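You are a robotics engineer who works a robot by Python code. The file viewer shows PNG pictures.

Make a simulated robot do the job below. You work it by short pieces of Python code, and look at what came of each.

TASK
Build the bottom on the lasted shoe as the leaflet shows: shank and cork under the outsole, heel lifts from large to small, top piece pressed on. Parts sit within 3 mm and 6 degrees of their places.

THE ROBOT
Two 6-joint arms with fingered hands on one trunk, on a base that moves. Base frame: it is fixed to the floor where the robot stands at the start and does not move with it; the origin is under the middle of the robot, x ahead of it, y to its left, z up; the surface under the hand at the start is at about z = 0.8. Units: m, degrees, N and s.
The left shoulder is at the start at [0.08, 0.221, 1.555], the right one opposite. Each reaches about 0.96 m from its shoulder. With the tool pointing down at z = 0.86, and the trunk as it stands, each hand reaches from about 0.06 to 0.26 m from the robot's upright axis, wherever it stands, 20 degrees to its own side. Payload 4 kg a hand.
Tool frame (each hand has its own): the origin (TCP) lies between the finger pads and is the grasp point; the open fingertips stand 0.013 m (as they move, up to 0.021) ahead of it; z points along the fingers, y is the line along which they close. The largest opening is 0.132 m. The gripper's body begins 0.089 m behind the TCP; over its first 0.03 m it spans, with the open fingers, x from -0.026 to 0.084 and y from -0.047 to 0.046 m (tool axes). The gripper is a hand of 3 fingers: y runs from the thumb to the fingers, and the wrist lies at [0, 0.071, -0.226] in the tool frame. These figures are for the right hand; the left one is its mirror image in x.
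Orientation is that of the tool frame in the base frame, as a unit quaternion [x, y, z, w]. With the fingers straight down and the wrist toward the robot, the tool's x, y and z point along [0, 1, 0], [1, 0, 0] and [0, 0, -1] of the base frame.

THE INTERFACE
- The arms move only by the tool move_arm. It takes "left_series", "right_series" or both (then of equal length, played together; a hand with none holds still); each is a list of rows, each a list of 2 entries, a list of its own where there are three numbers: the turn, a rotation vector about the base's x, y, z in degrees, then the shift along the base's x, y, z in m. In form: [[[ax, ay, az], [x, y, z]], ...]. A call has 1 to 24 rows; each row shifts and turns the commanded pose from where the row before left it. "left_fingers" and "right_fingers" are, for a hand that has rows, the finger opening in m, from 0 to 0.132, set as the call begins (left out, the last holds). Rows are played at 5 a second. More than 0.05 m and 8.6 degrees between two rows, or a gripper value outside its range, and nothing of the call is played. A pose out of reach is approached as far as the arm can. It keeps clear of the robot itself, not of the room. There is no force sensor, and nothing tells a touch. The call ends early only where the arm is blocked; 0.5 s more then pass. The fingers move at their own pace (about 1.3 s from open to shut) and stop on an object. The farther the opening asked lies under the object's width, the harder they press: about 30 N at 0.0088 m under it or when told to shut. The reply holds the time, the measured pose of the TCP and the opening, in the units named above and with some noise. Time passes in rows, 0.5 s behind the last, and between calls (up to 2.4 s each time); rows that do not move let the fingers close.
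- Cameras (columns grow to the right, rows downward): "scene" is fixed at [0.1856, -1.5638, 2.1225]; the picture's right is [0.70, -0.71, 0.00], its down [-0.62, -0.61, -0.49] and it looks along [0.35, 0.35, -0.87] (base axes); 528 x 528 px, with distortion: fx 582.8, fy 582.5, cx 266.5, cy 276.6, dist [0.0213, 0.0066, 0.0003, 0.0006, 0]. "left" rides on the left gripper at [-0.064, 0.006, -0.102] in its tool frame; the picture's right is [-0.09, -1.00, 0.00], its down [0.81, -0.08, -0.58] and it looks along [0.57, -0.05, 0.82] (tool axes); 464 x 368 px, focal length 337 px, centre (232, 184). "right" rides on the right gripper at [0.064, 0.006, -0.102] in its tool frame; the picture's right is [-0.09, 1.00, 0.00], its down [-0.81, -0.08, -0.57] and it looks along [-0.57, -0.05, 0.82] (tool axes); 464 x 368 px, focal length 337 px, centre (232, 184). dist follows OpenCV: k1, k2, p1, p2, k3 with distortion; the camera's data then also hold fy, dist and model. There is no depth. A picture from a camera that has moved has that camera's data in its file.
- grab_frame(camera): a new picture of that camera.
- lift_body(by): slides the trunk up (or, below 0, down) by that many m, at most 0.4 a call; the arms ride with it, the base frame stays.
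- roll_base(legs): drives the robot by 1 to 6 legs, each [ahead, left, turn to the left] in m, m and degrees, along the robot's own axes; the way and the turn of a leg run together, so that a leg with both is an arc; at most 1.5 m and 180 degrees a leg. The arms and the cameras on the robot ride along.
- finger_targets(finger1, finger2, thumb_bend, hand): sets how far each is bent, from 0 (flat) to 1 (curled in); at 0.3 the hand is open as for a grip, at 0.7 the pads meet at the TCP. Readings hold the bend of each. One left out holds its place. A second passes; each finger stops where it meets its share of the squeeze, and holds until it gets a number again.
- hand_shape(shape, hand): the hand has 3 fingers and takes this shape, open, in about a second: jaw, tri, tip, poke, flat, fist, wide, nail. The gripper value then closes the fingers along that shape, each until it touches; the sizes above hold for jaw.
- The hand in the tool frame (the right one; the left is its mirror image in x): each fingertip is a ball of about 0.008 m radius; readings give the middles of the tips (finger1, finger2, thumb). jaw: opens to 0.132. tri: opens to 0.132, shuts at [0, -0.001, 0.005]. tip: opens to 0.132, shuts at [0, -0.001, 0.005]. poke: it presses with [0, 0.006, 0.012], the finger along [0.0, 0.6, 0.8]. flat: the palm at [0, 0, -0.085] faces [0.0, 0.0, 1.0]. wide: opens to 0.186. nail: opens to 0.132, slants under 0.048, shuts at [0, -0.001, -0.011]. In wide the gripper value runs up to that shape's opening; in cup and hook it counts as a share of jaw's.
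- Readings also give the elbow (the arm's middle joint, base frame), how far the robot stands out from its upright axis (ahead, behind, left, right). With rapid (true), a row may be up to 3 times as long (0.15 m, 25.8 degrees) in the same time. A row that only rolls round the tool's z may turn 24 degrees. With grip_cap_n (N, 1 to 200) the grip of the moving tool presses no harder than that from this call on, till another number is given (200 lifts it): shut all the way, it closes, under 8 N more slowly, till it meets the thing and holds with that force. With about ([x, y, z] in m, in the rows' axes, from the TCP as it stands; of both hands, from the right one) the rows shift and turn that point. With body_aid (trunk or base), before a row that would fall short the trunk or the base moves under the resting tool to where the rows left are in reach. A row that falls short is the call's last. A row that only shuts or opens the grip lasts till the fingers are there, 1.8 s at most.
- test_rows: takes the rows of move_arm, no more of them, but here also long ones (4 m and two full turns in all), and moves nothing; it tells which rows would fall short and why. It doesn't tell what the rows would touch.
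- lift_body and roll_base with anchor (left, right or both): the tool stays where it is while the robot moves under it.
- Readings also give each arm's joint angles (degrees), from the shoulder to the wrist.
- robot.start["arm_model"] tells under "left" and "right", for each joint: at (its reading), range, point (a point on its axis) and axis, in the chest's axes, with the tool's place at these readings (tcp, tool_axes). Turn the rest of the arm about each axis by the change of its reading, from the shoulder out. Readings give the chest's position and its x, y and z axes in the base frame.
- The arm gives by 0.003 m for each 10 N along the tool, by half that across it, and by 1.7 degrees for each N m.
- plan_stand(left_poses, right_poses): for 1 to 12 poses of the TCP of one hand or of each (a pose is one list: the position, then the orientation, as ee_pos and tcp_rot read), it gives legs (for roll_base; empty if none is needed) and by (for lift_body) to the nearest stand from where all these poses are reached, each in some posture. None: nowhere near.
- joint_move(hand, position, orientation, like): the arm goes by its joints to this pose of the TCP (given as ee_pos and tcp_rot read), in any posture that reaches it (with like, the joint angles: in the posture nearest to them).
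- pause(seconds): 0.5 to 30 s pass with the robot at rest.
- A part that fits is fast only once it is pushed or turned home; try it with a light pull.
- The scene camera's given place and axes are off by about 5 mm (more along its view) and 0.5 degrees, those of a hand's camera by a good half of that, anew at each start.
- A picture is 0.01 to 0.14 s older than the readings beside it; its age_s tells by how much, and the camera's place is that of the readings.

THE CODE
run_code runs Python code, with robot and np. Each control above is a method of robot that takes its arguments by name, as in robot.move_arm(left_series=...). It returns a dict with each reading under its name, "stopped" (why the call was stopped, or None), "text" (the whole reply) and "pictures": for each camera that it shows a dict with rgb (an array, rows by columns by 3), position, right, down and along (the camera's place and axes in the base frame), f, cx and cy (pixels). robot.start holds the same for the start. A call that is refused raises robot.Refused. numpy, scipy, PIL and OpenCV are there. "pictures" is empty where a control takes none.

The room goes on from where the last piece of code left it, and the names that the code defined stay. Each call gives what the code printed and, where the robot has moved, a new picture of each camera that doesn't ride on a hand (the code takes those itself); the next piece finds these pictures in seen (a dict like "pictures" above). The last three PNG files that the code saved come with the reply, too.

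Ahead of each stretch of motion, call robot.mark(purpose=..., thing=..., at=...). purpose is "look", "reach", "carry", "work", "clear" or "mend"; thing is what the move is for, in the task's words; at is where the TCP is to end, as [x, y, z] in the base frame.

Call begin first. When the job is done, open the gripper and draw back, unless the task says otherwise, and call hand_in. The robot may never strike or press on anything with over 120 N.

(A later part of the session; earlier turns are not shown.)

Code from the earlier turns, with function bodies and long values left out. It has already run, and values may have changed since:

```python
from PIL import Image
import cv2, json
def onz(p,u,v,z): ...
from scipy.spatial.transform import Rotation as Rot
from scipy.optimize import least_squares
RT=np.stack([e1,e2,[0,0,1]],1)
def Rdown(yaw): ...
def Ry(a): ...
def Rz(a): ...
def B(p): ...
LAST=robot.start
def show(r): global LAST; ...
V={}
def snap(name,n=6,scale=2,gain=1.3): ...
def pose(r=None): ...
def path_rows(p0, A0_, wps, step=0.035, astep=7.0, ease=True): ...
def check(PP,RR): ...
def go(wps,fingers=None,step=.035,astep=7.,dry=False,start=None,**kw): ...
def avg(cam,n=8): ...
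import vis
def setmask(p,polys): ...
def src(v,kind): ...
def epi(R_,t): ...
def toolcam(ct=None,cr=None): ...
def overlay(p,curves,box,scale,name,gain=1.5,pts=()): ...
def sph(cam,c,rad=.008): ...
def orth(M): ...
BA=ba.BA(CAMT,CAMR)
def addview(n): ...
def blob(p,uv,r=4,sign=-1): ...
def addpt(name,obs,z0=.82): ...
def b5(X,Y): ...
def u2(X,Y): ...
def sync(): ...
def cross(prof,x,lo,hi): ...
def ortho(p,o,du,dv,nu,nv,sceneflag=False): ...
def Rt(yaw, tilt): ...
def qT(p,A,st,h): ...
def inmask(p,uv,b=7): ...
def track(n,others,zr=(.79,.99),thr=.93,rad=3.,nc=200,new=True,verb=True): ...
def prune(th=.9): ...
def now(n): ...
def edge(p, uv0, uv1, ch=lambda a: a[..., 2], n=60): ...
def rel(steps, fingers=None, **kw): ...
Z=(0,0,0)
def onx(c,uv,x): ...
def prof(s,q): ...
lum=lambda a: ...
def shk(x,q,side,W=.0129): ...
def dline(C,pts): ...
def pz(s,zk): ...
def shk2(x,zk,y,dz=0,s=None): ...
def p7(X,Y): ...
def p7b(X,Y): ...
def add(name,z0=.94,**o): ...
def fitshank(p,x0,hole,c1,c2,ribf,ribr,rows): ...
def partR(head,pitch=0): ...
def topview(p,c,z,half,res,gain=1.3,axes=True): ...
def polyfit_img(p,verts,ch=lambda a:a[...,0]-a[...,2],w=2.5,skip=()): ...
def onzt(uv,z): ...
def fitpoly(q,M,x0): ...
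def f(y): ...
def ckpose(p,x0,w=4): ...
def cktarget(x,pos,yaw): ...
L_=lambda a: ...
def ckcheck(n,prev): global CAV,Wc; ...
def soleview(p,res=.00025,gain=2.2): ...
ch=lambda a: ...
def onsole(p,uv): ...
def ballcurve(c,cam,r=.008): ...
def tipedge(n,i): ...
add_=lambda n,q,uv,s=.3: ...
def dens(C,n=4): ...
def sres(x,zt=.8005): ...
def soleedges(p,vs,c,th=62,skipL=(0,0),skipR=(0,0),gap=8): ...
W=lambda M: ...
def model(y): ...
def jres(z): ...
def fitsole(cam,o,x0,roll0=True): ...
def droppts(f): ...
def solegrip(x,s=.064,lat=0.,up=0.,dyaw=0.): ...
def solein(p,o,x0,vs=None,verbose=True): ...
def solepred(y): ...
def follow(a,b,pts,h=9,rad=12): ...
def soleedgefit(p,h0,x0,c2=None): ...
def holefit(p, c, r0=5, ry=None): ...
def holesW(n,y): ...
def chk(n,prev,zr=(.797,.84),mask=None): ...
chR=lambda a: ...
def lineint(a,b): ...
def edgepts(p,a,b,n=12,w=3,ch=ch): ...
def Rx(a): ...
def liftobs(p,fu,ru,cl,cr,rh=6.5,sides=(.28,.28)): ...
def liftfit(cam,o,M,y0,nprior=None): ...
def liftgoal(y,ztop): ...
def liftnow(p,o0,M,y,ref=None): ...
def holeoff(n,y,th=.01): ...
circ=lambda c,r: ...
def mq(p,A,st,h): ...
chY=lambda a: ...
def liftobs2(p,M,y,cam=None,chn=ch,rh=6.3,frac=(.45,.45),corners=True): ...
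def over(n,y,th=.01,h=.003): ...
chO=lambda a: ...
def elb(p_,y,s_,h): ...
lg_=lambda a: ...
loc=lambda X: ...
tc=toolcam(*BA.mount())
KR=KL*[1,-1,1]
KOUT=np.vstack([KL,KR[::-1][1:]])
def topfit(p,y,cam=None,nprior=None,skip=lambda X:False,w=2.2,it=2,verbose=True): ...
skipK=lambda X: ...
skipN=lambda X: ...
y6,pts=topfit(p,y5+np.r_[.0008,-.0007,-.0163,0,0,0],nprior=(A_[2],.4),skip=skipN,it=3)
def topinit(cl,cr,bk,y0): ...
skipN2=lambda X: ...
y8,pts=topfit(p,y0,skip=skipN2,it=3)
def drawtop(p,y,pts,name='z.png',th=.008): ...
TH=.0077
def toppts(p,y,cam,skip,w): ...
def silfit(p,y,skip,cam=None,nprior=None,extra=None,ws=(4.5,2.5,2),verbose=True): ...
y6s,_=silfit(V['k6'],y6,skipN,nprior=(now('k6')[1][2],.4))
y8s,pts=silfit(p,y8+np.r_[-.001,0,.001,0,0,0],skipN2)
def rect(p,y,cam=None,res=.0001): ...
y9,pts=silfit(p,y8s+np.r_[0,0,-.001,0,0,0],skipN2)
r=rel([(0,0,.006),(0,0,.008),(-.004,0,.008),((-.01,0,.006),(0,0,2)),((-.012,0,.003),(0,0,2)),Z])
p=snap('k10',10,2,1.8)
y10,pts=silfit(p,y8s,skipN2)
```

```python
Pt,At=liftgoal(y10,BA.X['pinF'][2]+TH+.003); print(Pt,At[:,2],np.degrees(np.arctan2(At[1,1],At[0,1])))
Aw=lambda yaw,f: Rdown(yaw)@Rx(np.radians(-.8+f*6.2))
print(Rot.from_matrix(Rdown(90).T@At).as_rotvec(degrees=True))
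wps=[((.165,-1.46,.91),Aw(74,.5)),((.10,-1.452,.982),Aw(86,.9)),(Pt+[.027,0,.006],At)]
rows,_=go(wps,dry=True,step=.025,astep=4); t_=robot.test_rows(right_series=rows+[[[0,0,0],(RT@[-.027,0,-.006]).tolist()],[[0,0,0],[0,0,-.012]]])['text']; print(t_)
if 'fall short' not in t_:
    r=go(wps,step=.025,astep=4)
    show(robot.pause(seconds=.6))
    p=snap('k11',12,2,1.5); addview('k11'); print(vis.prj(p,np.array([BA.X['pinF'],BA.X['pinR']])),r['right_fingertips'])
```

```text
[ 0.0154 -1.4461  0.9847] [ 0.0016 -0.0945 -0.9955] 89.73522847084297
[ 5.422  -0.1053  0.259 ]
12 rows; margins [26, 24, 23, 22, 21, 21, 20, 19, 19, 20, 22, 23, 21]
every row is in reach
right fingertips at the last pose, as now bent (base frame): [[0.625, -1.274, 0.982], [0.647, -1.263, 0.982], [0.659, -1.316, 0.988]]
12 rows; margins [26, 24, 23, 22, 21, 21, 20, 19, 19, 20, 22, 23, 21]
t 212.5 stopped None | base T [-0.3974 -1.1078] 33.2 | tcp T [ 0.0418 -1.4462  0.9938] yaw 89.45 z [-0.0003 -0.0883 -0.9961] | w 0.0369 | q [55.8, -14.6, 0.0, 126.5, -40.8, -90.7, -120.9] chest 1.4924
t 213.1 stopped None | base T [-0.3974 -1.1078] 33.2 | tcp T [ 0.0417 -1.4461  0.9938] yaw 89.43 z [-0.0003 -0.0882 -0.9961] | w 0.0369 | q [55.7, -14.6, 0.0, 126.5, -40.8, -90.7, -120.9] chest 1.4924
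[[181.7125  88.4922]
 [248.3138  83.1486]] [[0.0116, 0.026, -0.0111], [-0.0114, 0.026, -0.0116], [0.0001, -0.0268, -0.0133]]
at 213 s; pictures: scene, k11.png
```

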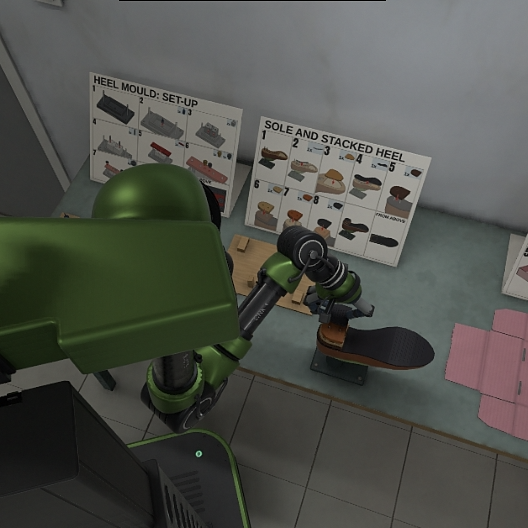

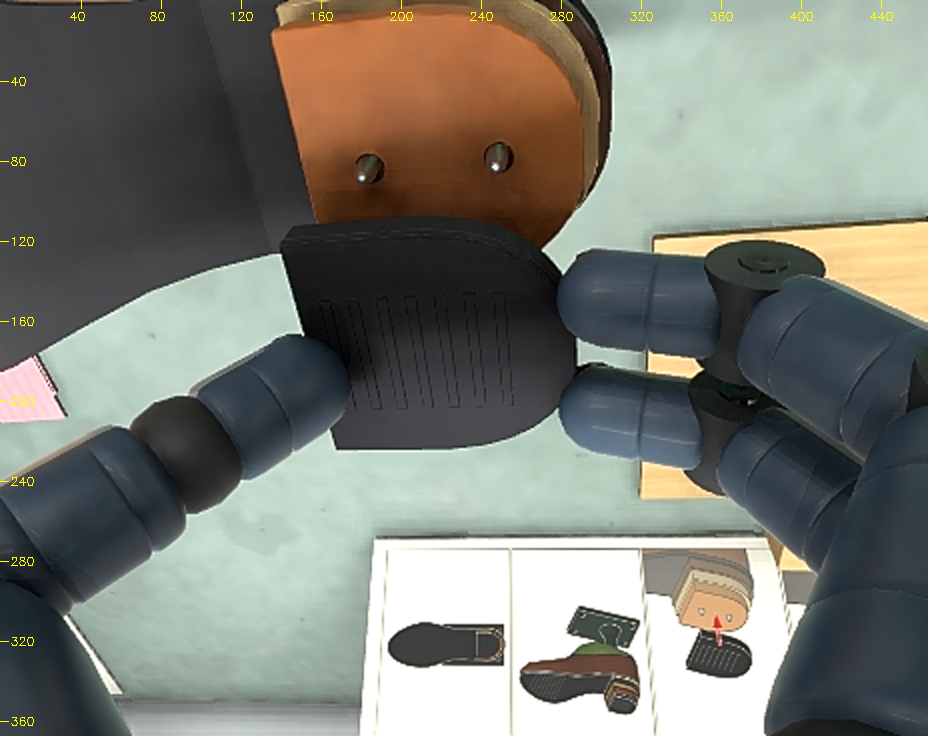

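```python
TOPM=[[(132,108),(230,100),(280,125),(295,160),(290,205),(250,230),(162,230)],[(0,240),(65,205),(95,188),(145,162),(180,175),(180,215),(95,280),(45,315),(70,368),(0,368)],[(464,160),(410,115),(290,118),(275,215),(350,250),(400,290),(378,368),(464,368)]]
setmask(p,TOPM+[[(130,0),(310,0),(310,110),(150,115)]])
tF=blob(p,(181.7,88.3),2.6,1); tR=blob(p,(248.6,82.7),2.6,1); print(tF,tR)
add_('k11','pinF',tF,.2); add_('k11','pinR',tR,.2)
BA.solve(verbose=False); sync()
track('k11',['g4','g6','t4','g10'],(.797,1.),thr=.93,rad=4)
BA.solve(verbose=False); prune(); BA.solve(verbose=['k11']); sync(); print(BA.res[('k11','pinF')],BA.res[('k11','pinR')],BA.X['pinF'],BA.X['pinR'])
tc=toolcam(*BA.mount())
y10,_=silfit(V['k10'],y10,skipN2); y11k,pts=silfit(p,y10,lambda X:skipN2(X) or (X[0]>.011 and X[1]<0),ws=(2.5,2))
print(follow(V['k10'],p,[(167,224),(190,152),(238,150),(215,203)],7,4).round(2))
print(holeoff('k11',y10,TH),holeoff('k11',y11k,TH))
# orange top height from this close view
Rw=Rz(np.radians(-89.9)); 
br=edgepts(p,(136,17),(155,102),20,2.5,chO); print('orange breast',[(z,(onz(p,*br.mean(0),z)-BA.X['pinF']).round(4)) for z in (.9717,.9735)])
for z in (.9717,.9735):
    print(z,[(onz(p,*holefit(p,np.array(c),7)[:2],z)-BA.X[q]).round(4) for c,q in (((184.5,84.5),'pinF'),((249,79),'pinR'))])
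```

```text
[180.4028  88.3617] [247.2353  82.9999]
k11 old 102 new 27
mount mm [ 1.1   0.76 -2.6 ] deg [0.39 0.04 0.31] f,k [0.0006 0.0003] pts 1412
  k11 110 med 0.12 [ 0.18  0.32 -0.15] [0.08 0.08 0.04]
[ 0.1708 -0.0762] [ 0.0491 -0.0691] [ 0.0154 -1.4605  0.9788] [ 0.0153 -1.4365  0.9788]
F [-0.     -0.0148 -0.0034] u [-0.008 -0.995  0.095] n [-0.002 -0.095 -0.996] med 0.08 38 25 ends [[-0.0001, -0.0263, -0.0024], [0.0003, 0.02, -0.0068]]
F [ 0.0006 -0.0149 -0.0046] u [-0.02  -0.994  0.105] n [-0.019 -0.104 -0.994] med 0.17 29 25 ends [[0.0004, -0.0263, -0.0034], [0.0013, 0.0199, -0.0082]]
[[ 0.11  0.08  1.  ]
 [ 0.16 -0.08  0.64]
 [ 0.03  0.19  0.61]
 [ 0.01 -1.03  0.91]]
[[0.0265 0.0004 0.0103]
 [0.0266 0.0003 0.0105]] [[0.0258 0.0005 0.0114]
 [0.0256 0.0005 0.0118]]
orange breast [(0.9717, array([-0.0092, -0.013 , -0.0071])), (0.9735, array([-0.0097, -0.0123, -0.0053]))]
0.9717 [array([ 0.0007, -0.0001, -0.0071]), array([ 0.0006,  0.0006, -0.0071])]
0.9735 [array([ 0.0001,  0.0003, -0.0053]), array([ 0.0001,  0.0007, -0.0053])]
at 213 s; pictures: none, as the robot has not moved
```

```python
r=over('k11',y10,TH,.002)
p=snap('k12',12,2,1.5); addview('k12'); TOPM2=TOPM+[[(135,60),(300,60),(310,120),(140,120)]]; setmask(p,TOPM2)
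track('k12',['k11','g7','g8','g9','t6','t7'],(.797,1.0),thr=.93,rad=5)
BA.solve(verbose=False); prune(); BA.solve(verbose=['k12']); sync(); print(holeoff('k12',y10,TH)); print(follow(V['k11'],p,[(167,224),(215,203)],7,4).round(2))
oc=np.array([[BA.X['pinF'][0]-.02425+.0001,BA.X['pinF'][1]-.0123,.9735]]); print(vis.prj(p,oc))
overlay(p,[],(120,60,310,135),6,'z.png',1.8,vis.prj(p,oc))
```

```text
[-0.0266 -0.0004 -0.0084] 0.26124668164609616
t 214.4 stopped None | base T [-0.3974 -1.1078] 33.2 | tcp T [ 0.0169 -1.4464  0.9828] yaw 89.43 z [-0.0003 -0.0882 -0.9961] | w 0.0369 | q [58.2, -19.0, 0.0, 128.4, -39.9, -87.4, -121.0] chest 1.4924
k12 old 143 new 33
mount mm [ 1.12  0.76 -2.62] deg [0.39 0.04 0.31] f,k [0.0006 0.0004] pts 1437
  k12 153 med 0.15 [-0.59  0.82  0.13] [0.1  0.04 0.  ]
[[-0.0002  0.0003  0.0013]
 [-0.0001  0.0003  0.0015]]
[[ 0.03 -0.04  1.  ]
 [ 0.02 -0.11  0.91]]
[[146.783 101.301]]
at 214 s; pictures: scene, k12.png, z.png
```

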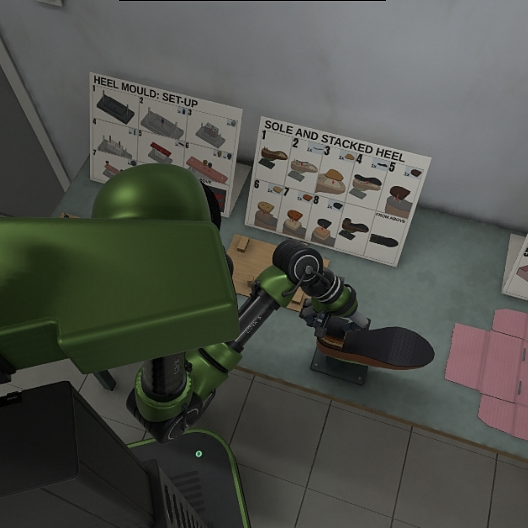

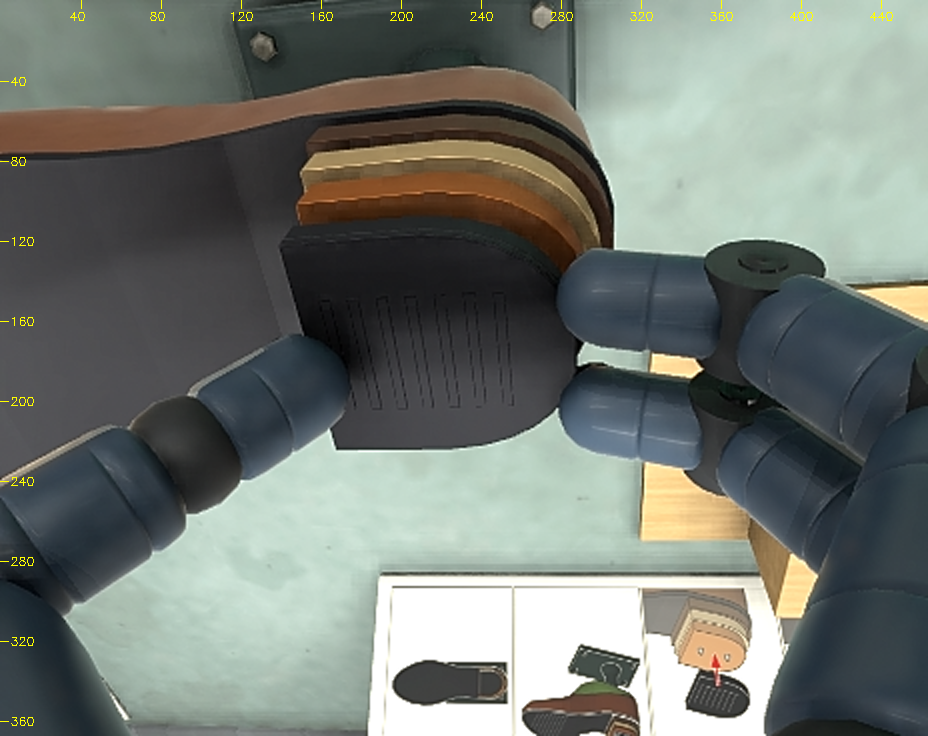

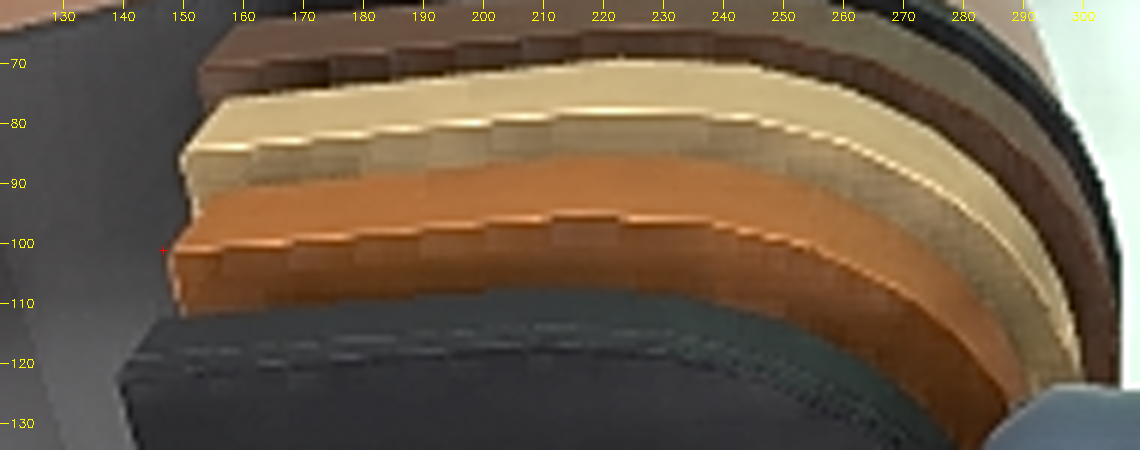

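```python
r=rel([(.0001,-.0005,-.0005),(0,0,-.0015),(0,0,-.0012),(0,0,-.0008),Z]); print(r['right_fingertips'])
p=chk('k13',['k12','k11','g8','g9','t7'],(.797,1.),TOPM2); print(holeoff('k13',y10,TH)); print(follow(V['k12'],p,[(167,224),(215,203),(140,122)],7,4).round(2))
overlay(p,[],(120,60,310,135),6,'z.png',1.8,vis.prj(p,oc))
```

```text
t 215.7 stopped None | base T [-0.3974 -1.1078] 33.2 | tcp T [ 0.0163 -1.4464  0.9796] yaw 89.43 z [-0.0003 -0.0882 -0.9961] | w 0.0369 | q [58.2, -19.0, 0.0, 127.8, -40.0, -86.9, -120.6] chest 1.4924
[[0.0116, 0.026, -0.0111], [-0.0114, 0.026, -0.0116], [0.0001, -0.0268, -0.0133]]
k13 old 158 new 0
mount mm [ 1.12  0.77 -2.63] deg [0.4  0.04 0.31] f,k [0.0006 0.0003] pts 1436
  k13 139 med 0.14 [ 0.28  0.45 -0.28] [0.07 0.04 0.02]
[ 0.0155 -1.4461  0.9794]
[[-0.      0.0001 -0.0024]
 [ 0.0001  0.0001 -0.0022]]
[[ 0.03 -0.01  1.  ]
 [-0.   -0.02  0.99]
 [ 0.08 -0.04  0.98]]
at 216 s; pictures: scene, k13.png, z.png
```

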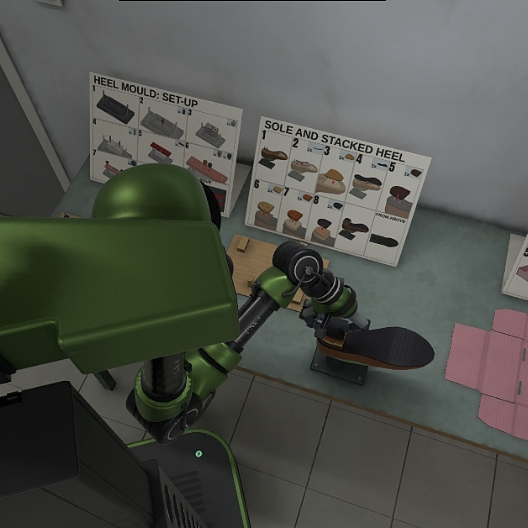

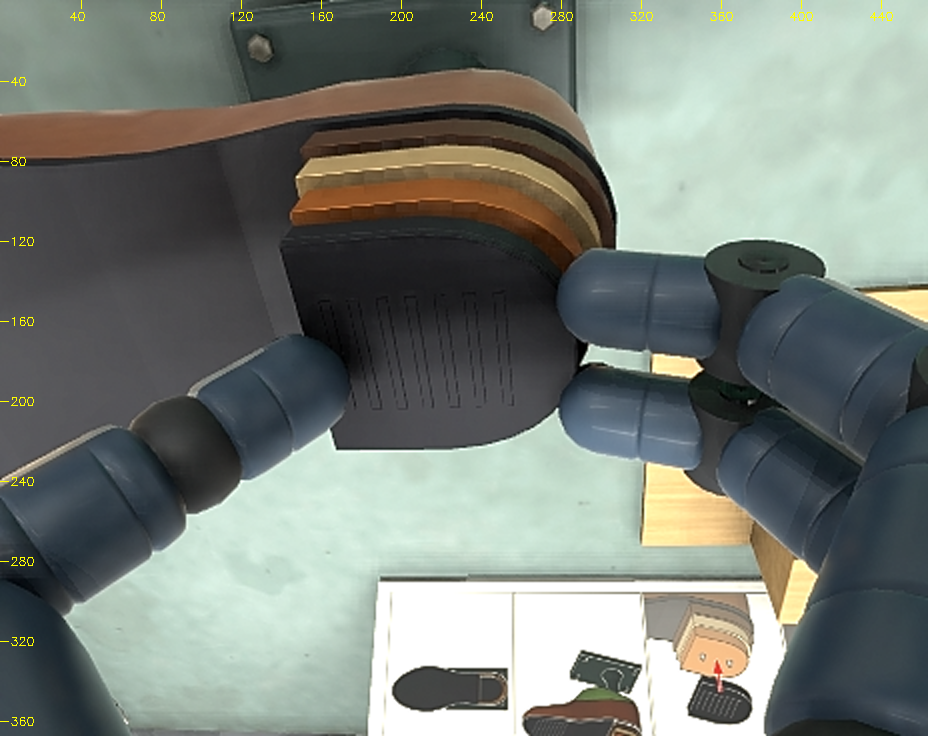

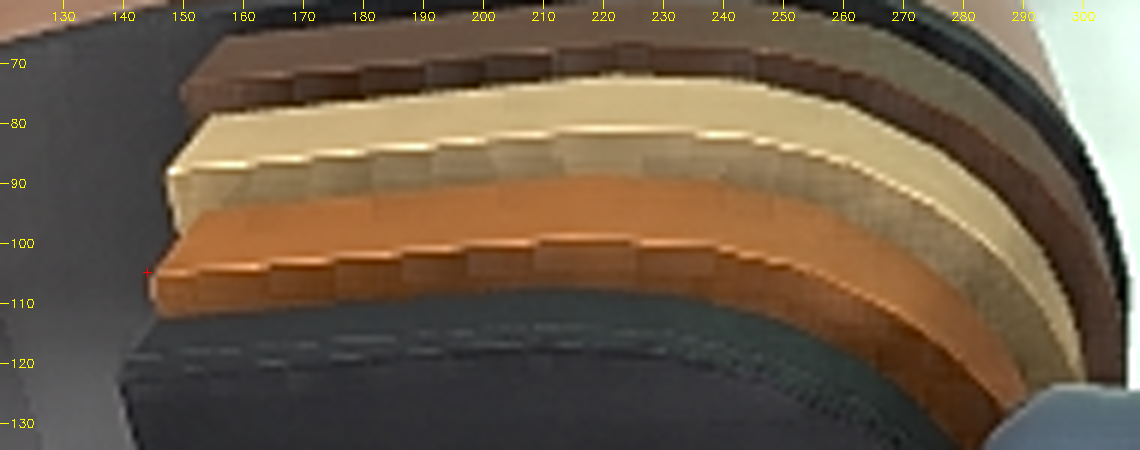

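```python
r=rel([(0,0,-.0012),(0,0,-.001),(0,0,-.0008),Z]); print(r['right_fingertips'])
p=chk('k14',['k13','k12','g9','t7'],(.797,1.),TOPM2); print(holeoff('k14',y10,TH)); print(follow(V['k12'],p,[(167,224),(215,203),(140,122)],7,4).round(2))
overlay(p,[],(120,60,310,135),6,'z.png',1.8,vis.prj(p,oc))
```

```text
t 216.6 stopped None | base T [-0.3974 -1.1078] 33.2 | tcp T [ 0.0163 -1.4473  0.9783] yaw 89.42 z [ 0.0016 -0.0886 -0.9961] | w 0.0369 | q [58.2, -19.1, 0.0, 127.4, -40.1, -86.5, -120.3] chest 1.4922
[[0.0116, 0.026, -0.0111], [-0.0114, 0.026, -0.0116], [0.0001, -0.0268, -0.0133]]
k14 old 149 new 0
mount mm [ 1.15  0.79 -2.66] deg [0.4  0.04 0.31] f,k [0.0006 0.0003] pts 1436
  k14 133 med 0.14 [-0.4   1.07 -0.12] [ 0.06  0.08 -0.02]
[ 0.0152 -1.4464  0.9772]
[[-0.0003 -0.0002 -0.0047]
 [-0.0001 -0.0002 -0.0046]]
[[ 0.02 -0.01  1.  ]
 [-0.01  0.    0.99]
 [-0.07 -0.09  0.96]]
at 217 s; pictures: scene, k14.png, z.png
```

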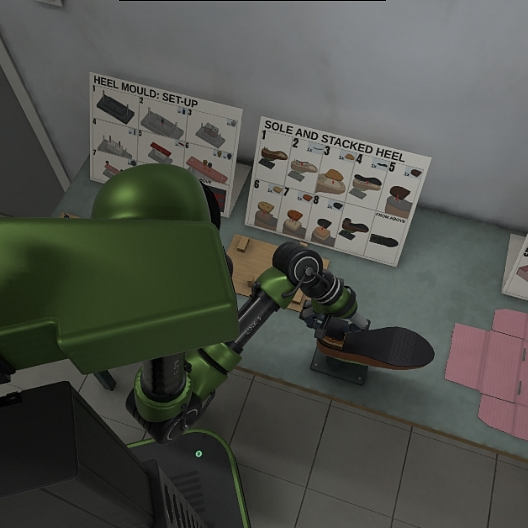

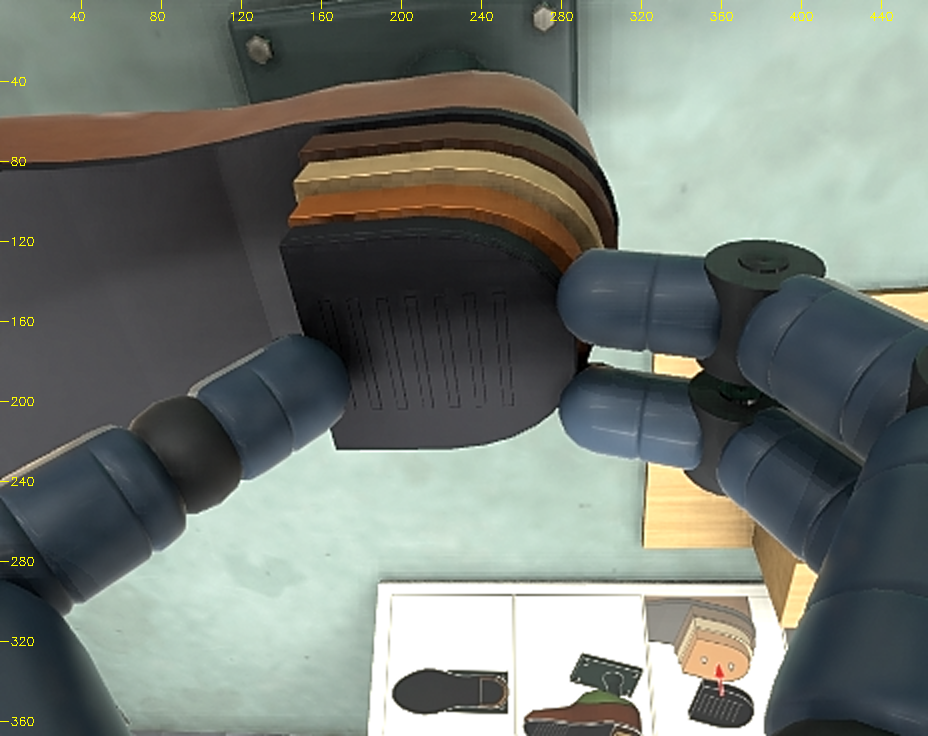

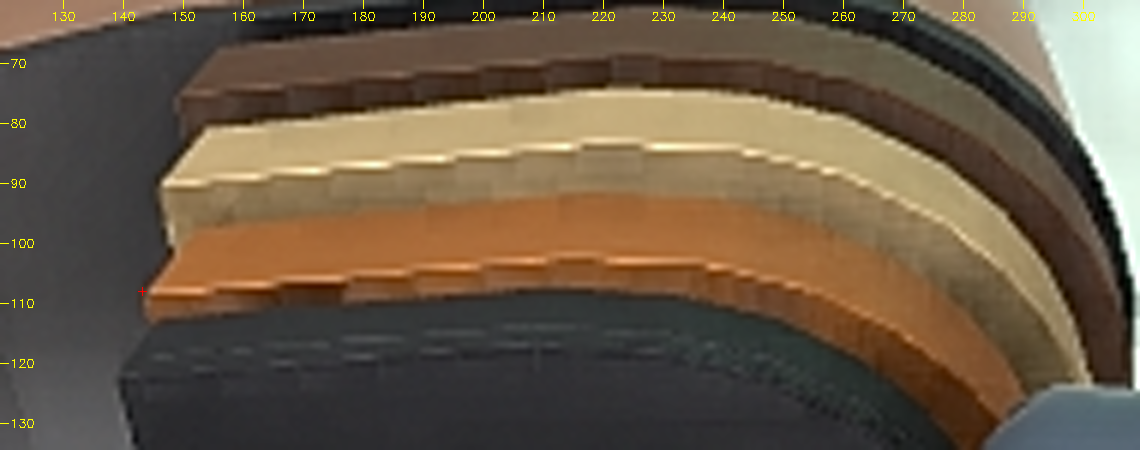

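```python
robot.mark(purpose='clear',thing='black top piece',at=B([.0153,-1.448,.992]).tolist())
r=rel([Z,Z],fingers=.0475); print(r['right_fingertips'])
r=rel([(0,0,.006),((0,-.001,.006),(2.5,0,0)),((0,-.0005,.005),(2.5,0,0)),Z])
p=snap('k15',12,2,1.5); addview('k15'); setmask(p,TOPM2)
track('k15',['k14','k12','g7','g9'],(.797,1.0),thr=.93,rad=5,new=False); BA.solve(verbose=False); prune(); BA.solve(verbose=['k15']); sync()
Rw=Rz(np.radians(-89.9)); yw0=np.r_[BA.X['pinF'][:2],.9815,Rot.from_matrix(Rw).as_rotvec()]
def showtop(p,y,name='z.png',box=(120,50,320,225),sc=5):
    Rl=Rot.from_rotvec(y[3:]).as_matrix(); C=np.vstack([KOUT,KOUT[:1]])
    overlay(p,[vis.prj(p,C@Rl.T+y[:3]),vis.prj(p,(KR-[0,0,TH])@Rl.T+y[:3])],box,sc,name,2.2)
showtop(p,yw0); print(now('k15'))
```

```text
t 217.8 stopped None | base T [-0.3974 -1.1078] 33.2 | tcp T [ 0.0152 -1.4473  0.976 ] yaw 89.9 z [-0.0004 -0.0901 -0.9959] | w 0.0474 | q [58.2, -19.4, 0.0, 127.4, -40.0, -85.9, -120.4] chest 1.4921
[[0.0116, 0.0325, -0.0107], [-0.0128, 0.0313, -0.0109], [-0.0005, -0.0324, -0.0132]]
t 219.0 stopped None | base T [-0.3974 -1.1078] 33.2 | tcp T [ 0.0154 -1.4484  0.9926] yaw 90.01 z [ 0.0006 -0.0063 -1.    ] | w 0.0468 | q [62.2, -16.9, 0.0, 129.6, -34.3, -90.2, -126.4] chest 1.4904
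k15 old 171 new 0
mount mm [ 1.14  0.8  -2.66] deg [0.4  0.04 0.31] f,k [0.0006 0.0003] pts 1436
  k15 146 med 0.14 [ 0.29 -0.02 -0.1 ] [-0.07  0.02 -0.07]
(array([ 0.015 , -1.4479,  0.9924]), array([[-1.    ,  0.0023, -0.0011],
       [ 0.0023,  1.    , -0.007 ],
       [ 0.0011, -0.007 , -1.    ]]))
at 219 s; pictures: scene, k15.png, z.png
```

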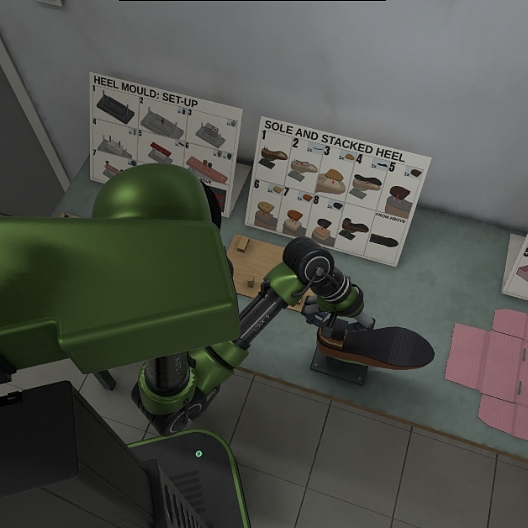

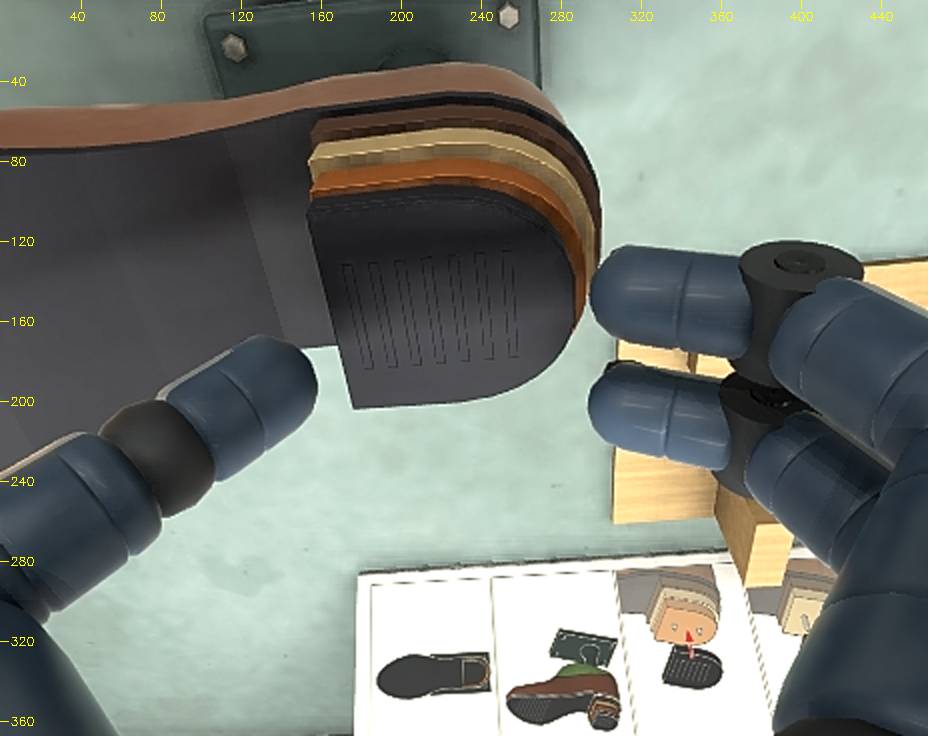

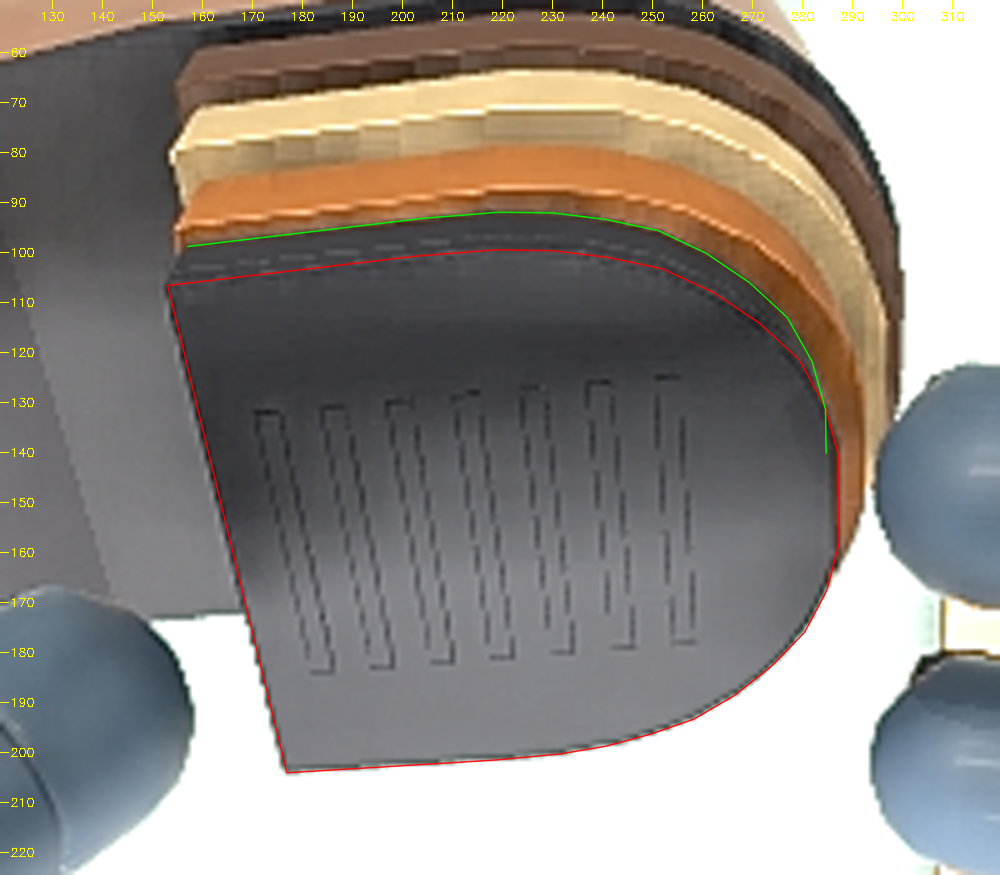

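```python
print(pose())
```

```text
(array([ 0.0154, -1.4484,  0.9926]), array([[-1.    , -0.0003,  0.0006],
       [-0.0003,  1.    , -0.0063],
       [-0.0006, -0.0063, -1.    ]]))
at 219 s; pictures: none, as the robot has not moved
```

```python
p=snap('k16',8,2,1.6)
s=avg('scene',6); Image.fromarray(np.clip(s['rgb']*1.2,0,255).astype(np.uint8)).resize((1056,1056),Image.BICUBIC).save('sc.png')
print({k:v for k,v in LAST.items() if k not in('pictures','text')})
```

```text
{'stopped': None, 'clock': 219.0, 'left_ee_pos': [0.1314, -0.7393, 0.8815], 'left_tcp_rot': [0.261, 0.933, 0.238, 0.065], 'left_grip_width': 0.132, 'left_shape': 'jaw', 'left_bend': [0.3, 0.3, 0.3], 'left_fingertips': [[-0.0116, 0.0743, 0.005], [0.0128, 0.0741, 0.0047], [-0.0006, -0.0752, 0.0036]], 'left_joint angles': [-0.2, -21.3, 0.0, 115.1, 0.0, -105.2, 0.2], 'left_elbow': [-0.0717, -1.0735, 1.1255], 'right_ee_pos': [0.6488, -1.295, 0.9926], 'right_tcp_rot': [-0.225, 0.974, -0.003, 0.001], 'right_grip_width': 0.0468, 'right_shape': 'nail', 'right_bend': [0.59, 0.59, 0.48], 'right_fingertips': [[0.0116, 0.0325, -0.0107], [-0.0128, 0.0313, -0.0109], [-0.0004, -0.032, -0.0116]], 'right_joint angles': [62.2, -16.9, 0.0, 129.6, -34.3, -90.2, -126.4], 'right_elbow': [0.2843, -1.2131, 1.1226], "right joints allow a turn about the tool's z of": [30.0, -40.0], 'trunk travel left (down, up)': [-0.743, 0.097], 'robot x, y, heading': [0.1284, -1.1699, 59.2], 'stands out': [0.449, 0.29, 0.292, 0.584], 'chest position': [0.1302, -1.1692, 1.4904], 'chest axes': [[0.5169, 0.856, -0.0006], [-0.856, 0.5169, 0.0004], [0.0007, 0.0003, 1.0]]}
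at 219 s; pictures: k16.png, sc.png
```

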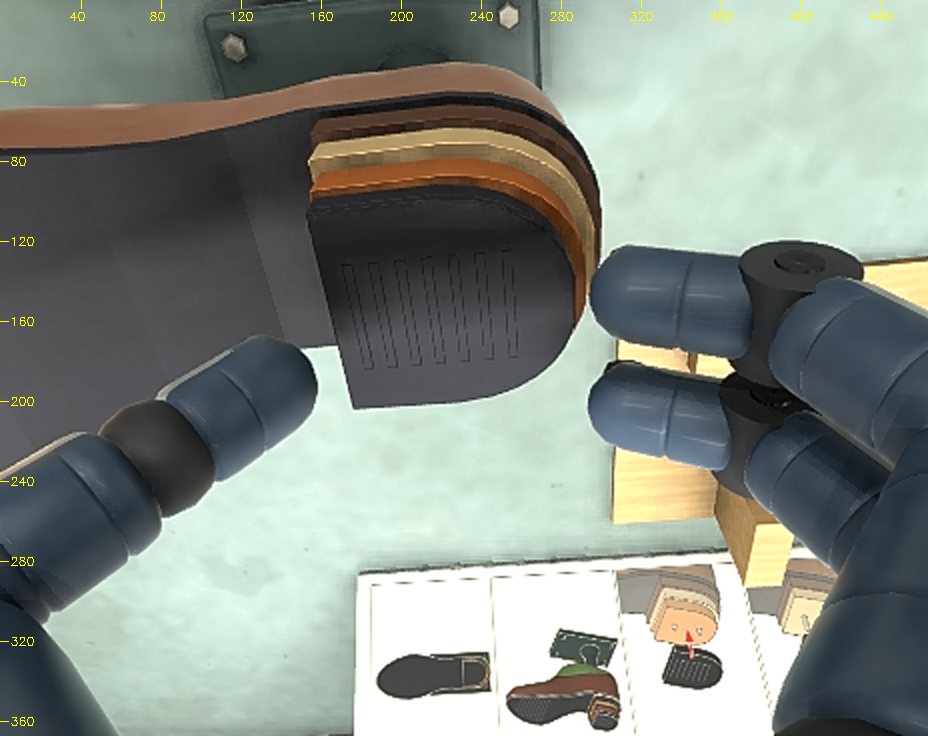

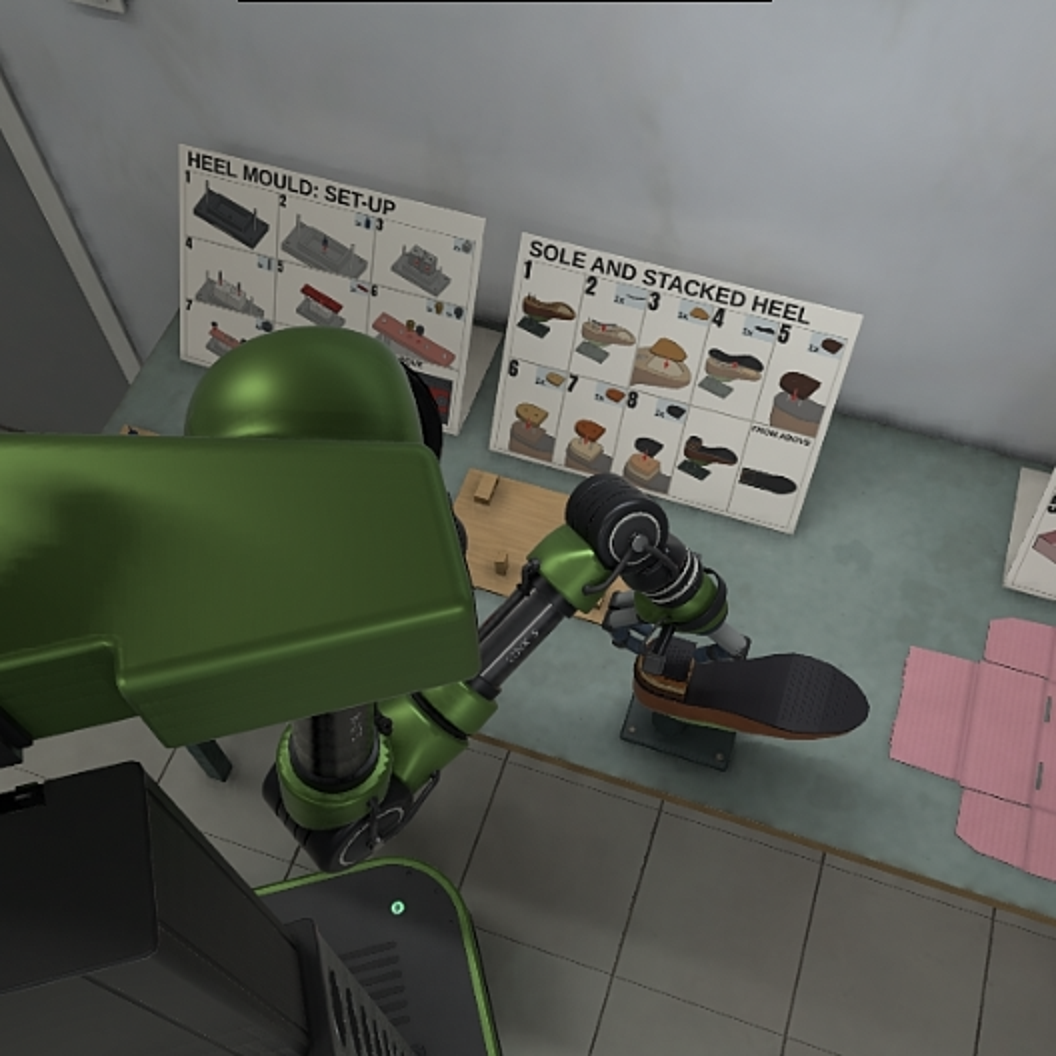

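```python
robot.mark(purpose='work',thing='top piece',at=B(np.array([0.0153,-1.4485,0.980])).tolist())
p0,_=pose()
r=rel([Z,(0,0,-0.007),(0,0,-0.005),(0,0,-0.004),(0,0,-0.003)],fingers=0.0,grip_cap_n=30)
zc=p0[2]-0.019
print('cmd',zc,'meas',pose()[0],'F~',(pose()[0][2]-zc)/0.0003, r['right_fingertips'], r['right_bend'])
p=snap('k17',6,2,1.6)
```

```text
t 222.2 stopped None | base T [-0.3974 -1.1078] 33.2 | tcp T [ 0.016  -1.4477  0.9782] yaw 90.01 z [ 0.0064 -0.0076 -0.9999] | w 0.0 | q [62.3, -17.4, 0.0, 127.4, -34.3, -87.6, -124.8] chest 1.4919
cmd 0.9736 meas [ 0.016  -1.4477  0.9782] F~ 15.333333333333126 [[0.0113, 0.002, -0.0131], [-0.0125, 0.0022, -0.0127], [0.0002, -0.0007, -0.015]] [0.78, 0.78, 0.63]
at 222 s; pictures: scene, k17.png
```

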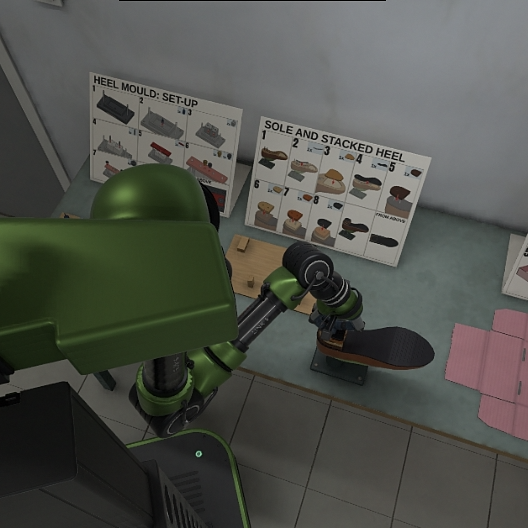

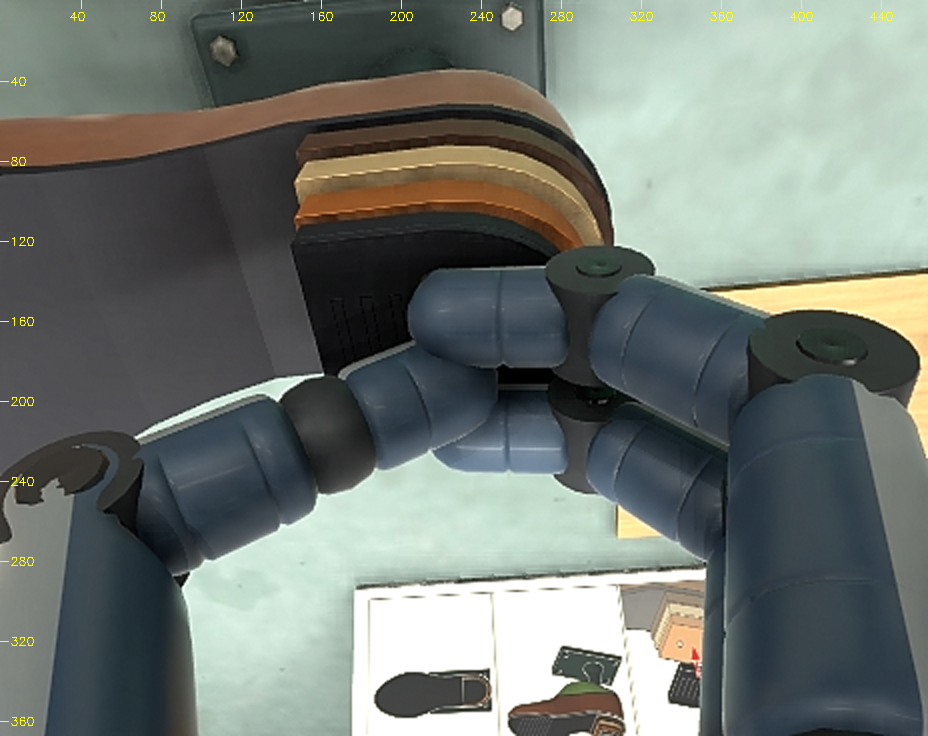

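```python
r=rel([(0,0,-0.004),(0,0,-0.004)])
zc-=0.008
print('cmd',zc,'meas',pose()[0],'F~',(pose()[0][2]-zc)/0.0003, r['right_fingertips'], r['right_bend'])
p=snap('k18',6,2,1.6)
```

```text
t 223.3 stopped None | base T [-0.3974 -1.1078] 33.2 | tcp T [ 0.0149 -1.4469  0.976 ] yaw 89.88 z [ 0.006  -0.0096 -0.9999] | w 0.0 | q [62.2, -17.6, 0.0, 127.0, -34.4, -87.1, -124.3] chest 1.49
cmd 0.9656 meas [ 0.0149 -1.4469  0.976 ] F~ 34.66666666666655 [[0.0116, 0.0007, -0.0149], [-0.0114, 0.0013, -0.015], [0.0002, -0.0001, -0.0166]] [0.79, 0.79, 0.63]
at 223 s; pictures: scene, k18.png
```

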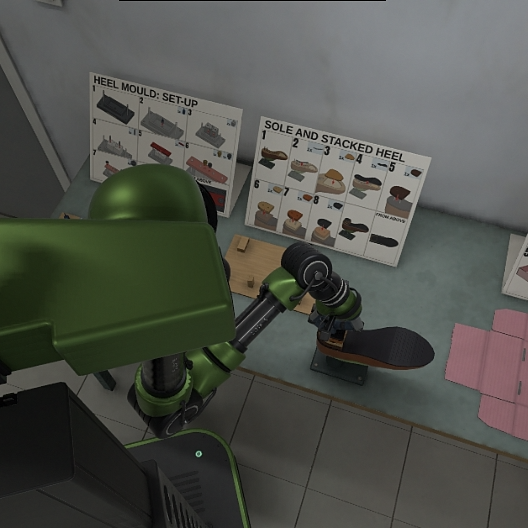

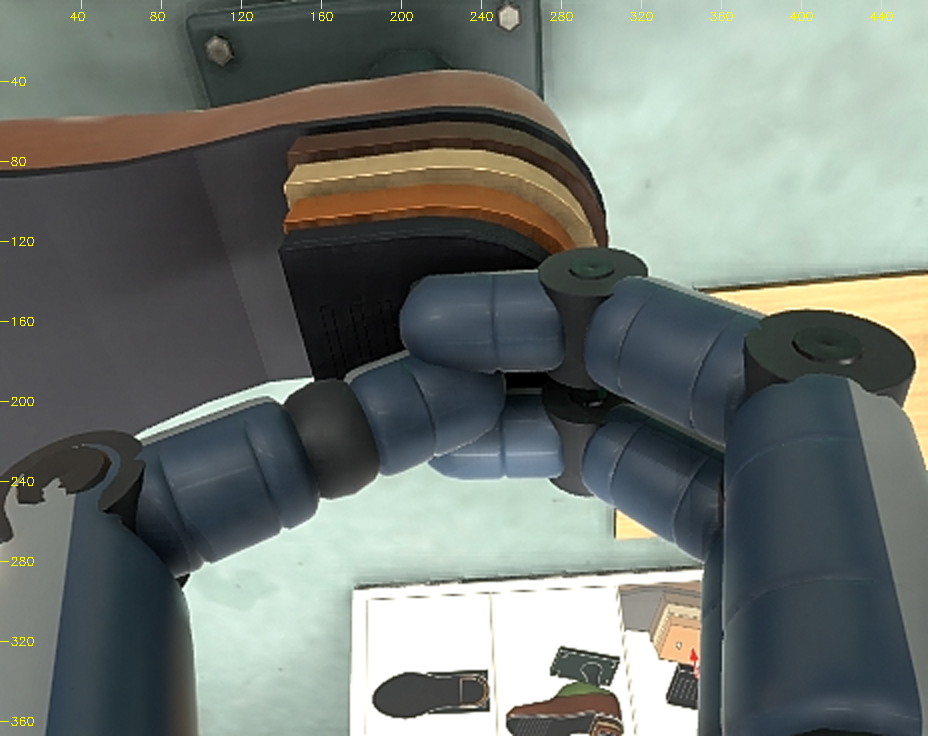

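```python
r=rel([(0,0,-0.004),(0,0,-0.004),Z])
zc-=0.008
print('cmd',zc,'meas',pose()[0],'F~',(pose()[0][2]-zc)/0.0003, r['right_fingertips'], r['right_bend'])
p=snap('k19',8,2,1.6)
ims=[]
for n in ('k16','k17','k18','k19'):
    a=np.clip(V[n]['rgb']*1.9,0,255).astype(np.uint8)[45:150,130:310]
    ims.append(cv2.resize(a,None,fx=4,fy=4,interpolation=cv2.INTER_CUBIC))
Image.fromarray(np.vstack([np.hstack(ims[:2]),np.hstack(ims[2:])])).save('cmp.png')
```

```text
t 224.2 stopped None | base T [-0.3975 -1.1077] 33.2 | tcp T [ 0.016  -1.4449  0.9741] yaw 89.88 z [ 0.0079 -0.01   -0.9999] | w 0.0 | q [62.2, -17.5, 0.0, 126.4, -34.3, -86.8, -124.0] chest 1.4917
cmd 0.9576 meas [ 0.016  -1.4449  0.9741] F~ 54.99999999999987 [[0.0123, -0.0001, -0.0162], [-0.012, -0.0002, -0.0175], [0.0001, 0.0028, -0.0191]] [0.8, 0.8, 0.64]
at 224 s; pictures: scene, k19.png, cmp.png
```

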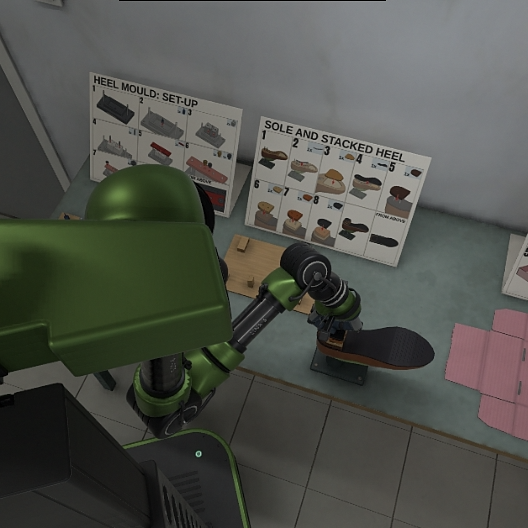

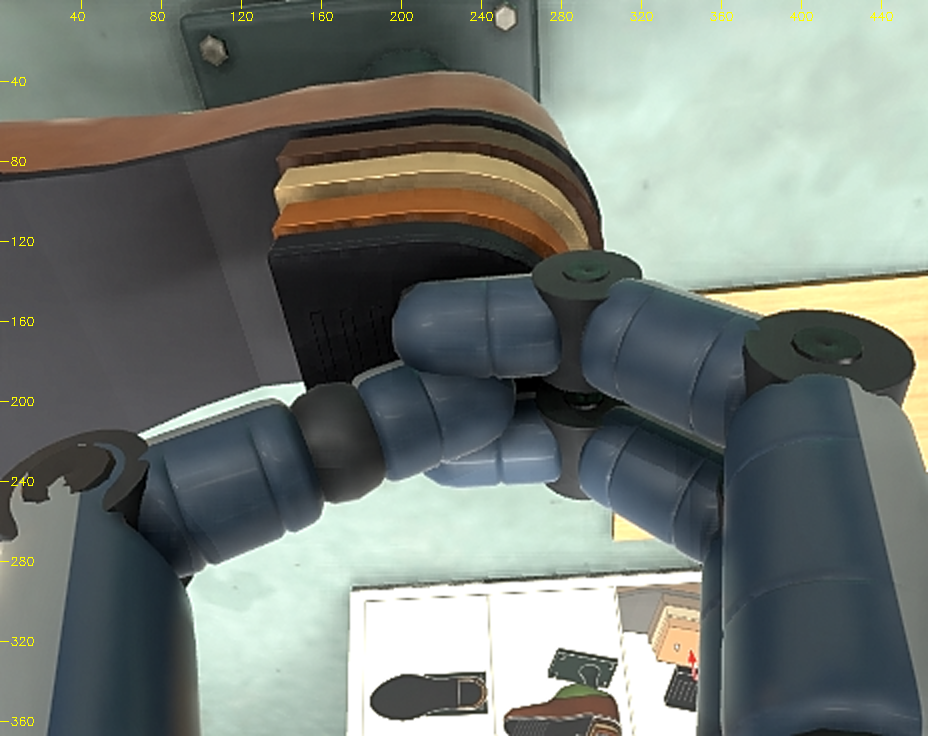

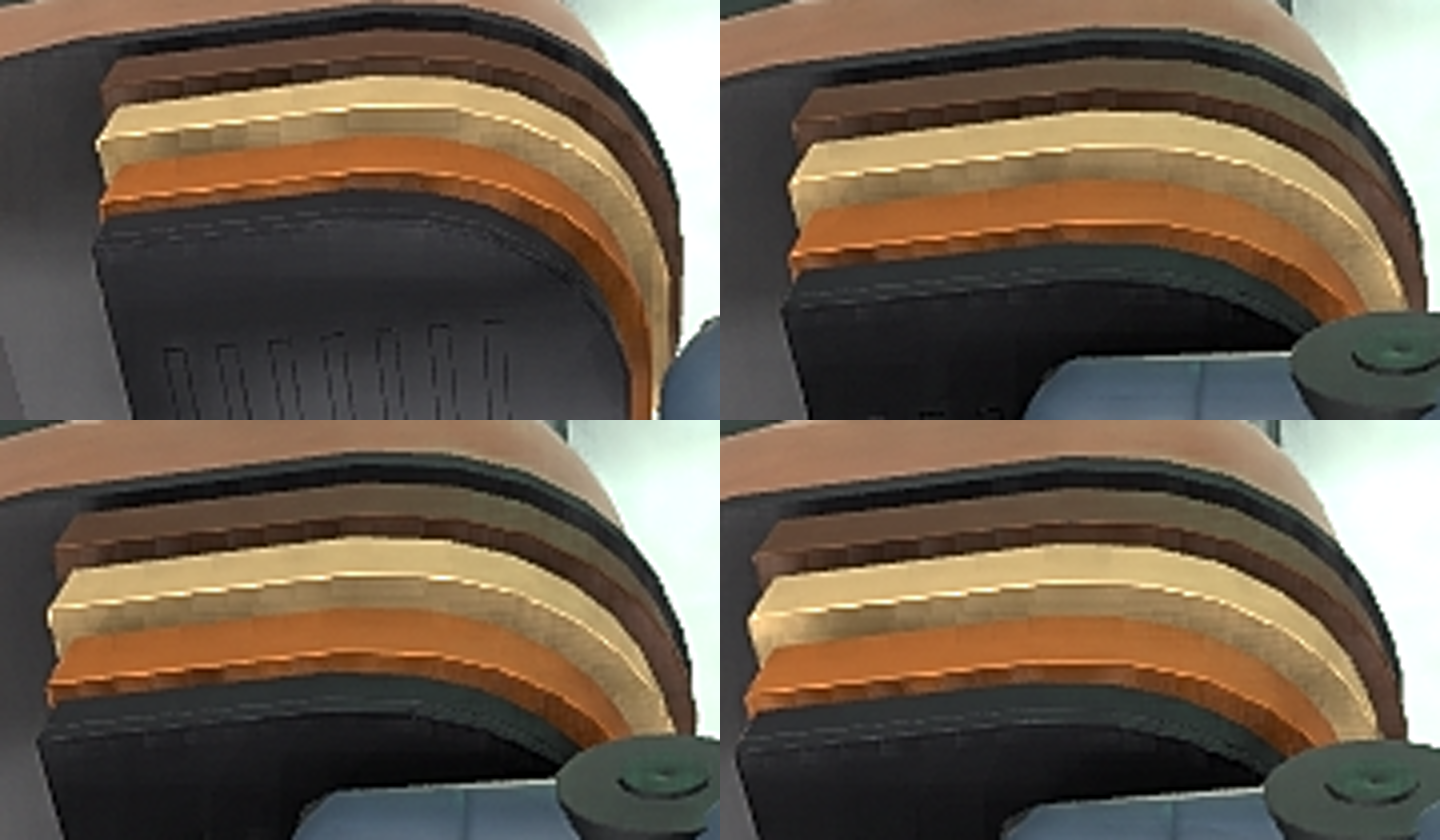

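```python
robot.mark(purpose='clear',thing='top piece',at=B(np.array([0.0153,-1.4485,0.9926])).tolist())
r=rel([(0,0,0.012),(0,0,0.012),(0,0,0.011)])
print(pose()[0], r['right_fingertips'])
p=snap('k20',10,2,1.6)
ims=[]
for n in ('k16','k20'):
    a=np.clip(V[n]['rgb']*1.9,0,255).astype(np.uint8)[40:140,135:310]
    ims.append(cv2.resize(a,None,fx=6,fy=6,interpolation=cv2.INTER_CUBIC))
Image.fromarray(np.vstack(ims)).save('cmp.png')
```

```text
t 225.4 stopped None | base T [-0.3975 -1.1079] 33.2 | tcp T [ 0.0149 -1.4476  0.9932] yaw 89.88 z [-0.0014 -0.0058 -1.    ] | w 0.0 | q [62.3, -16.9, 0.0, 129.6, -34.3, -90.1, -126.4] chest 1.4914
[ 0.0149 -1.4476  0.9932] [[0.0125, 0.0013, -0.0112], [-0.0118, 0.0023, -0.011], [0.0002, -0.0018, -0.0142]]
at 226 s; pictures: scene, k20.png, cmp.png
```

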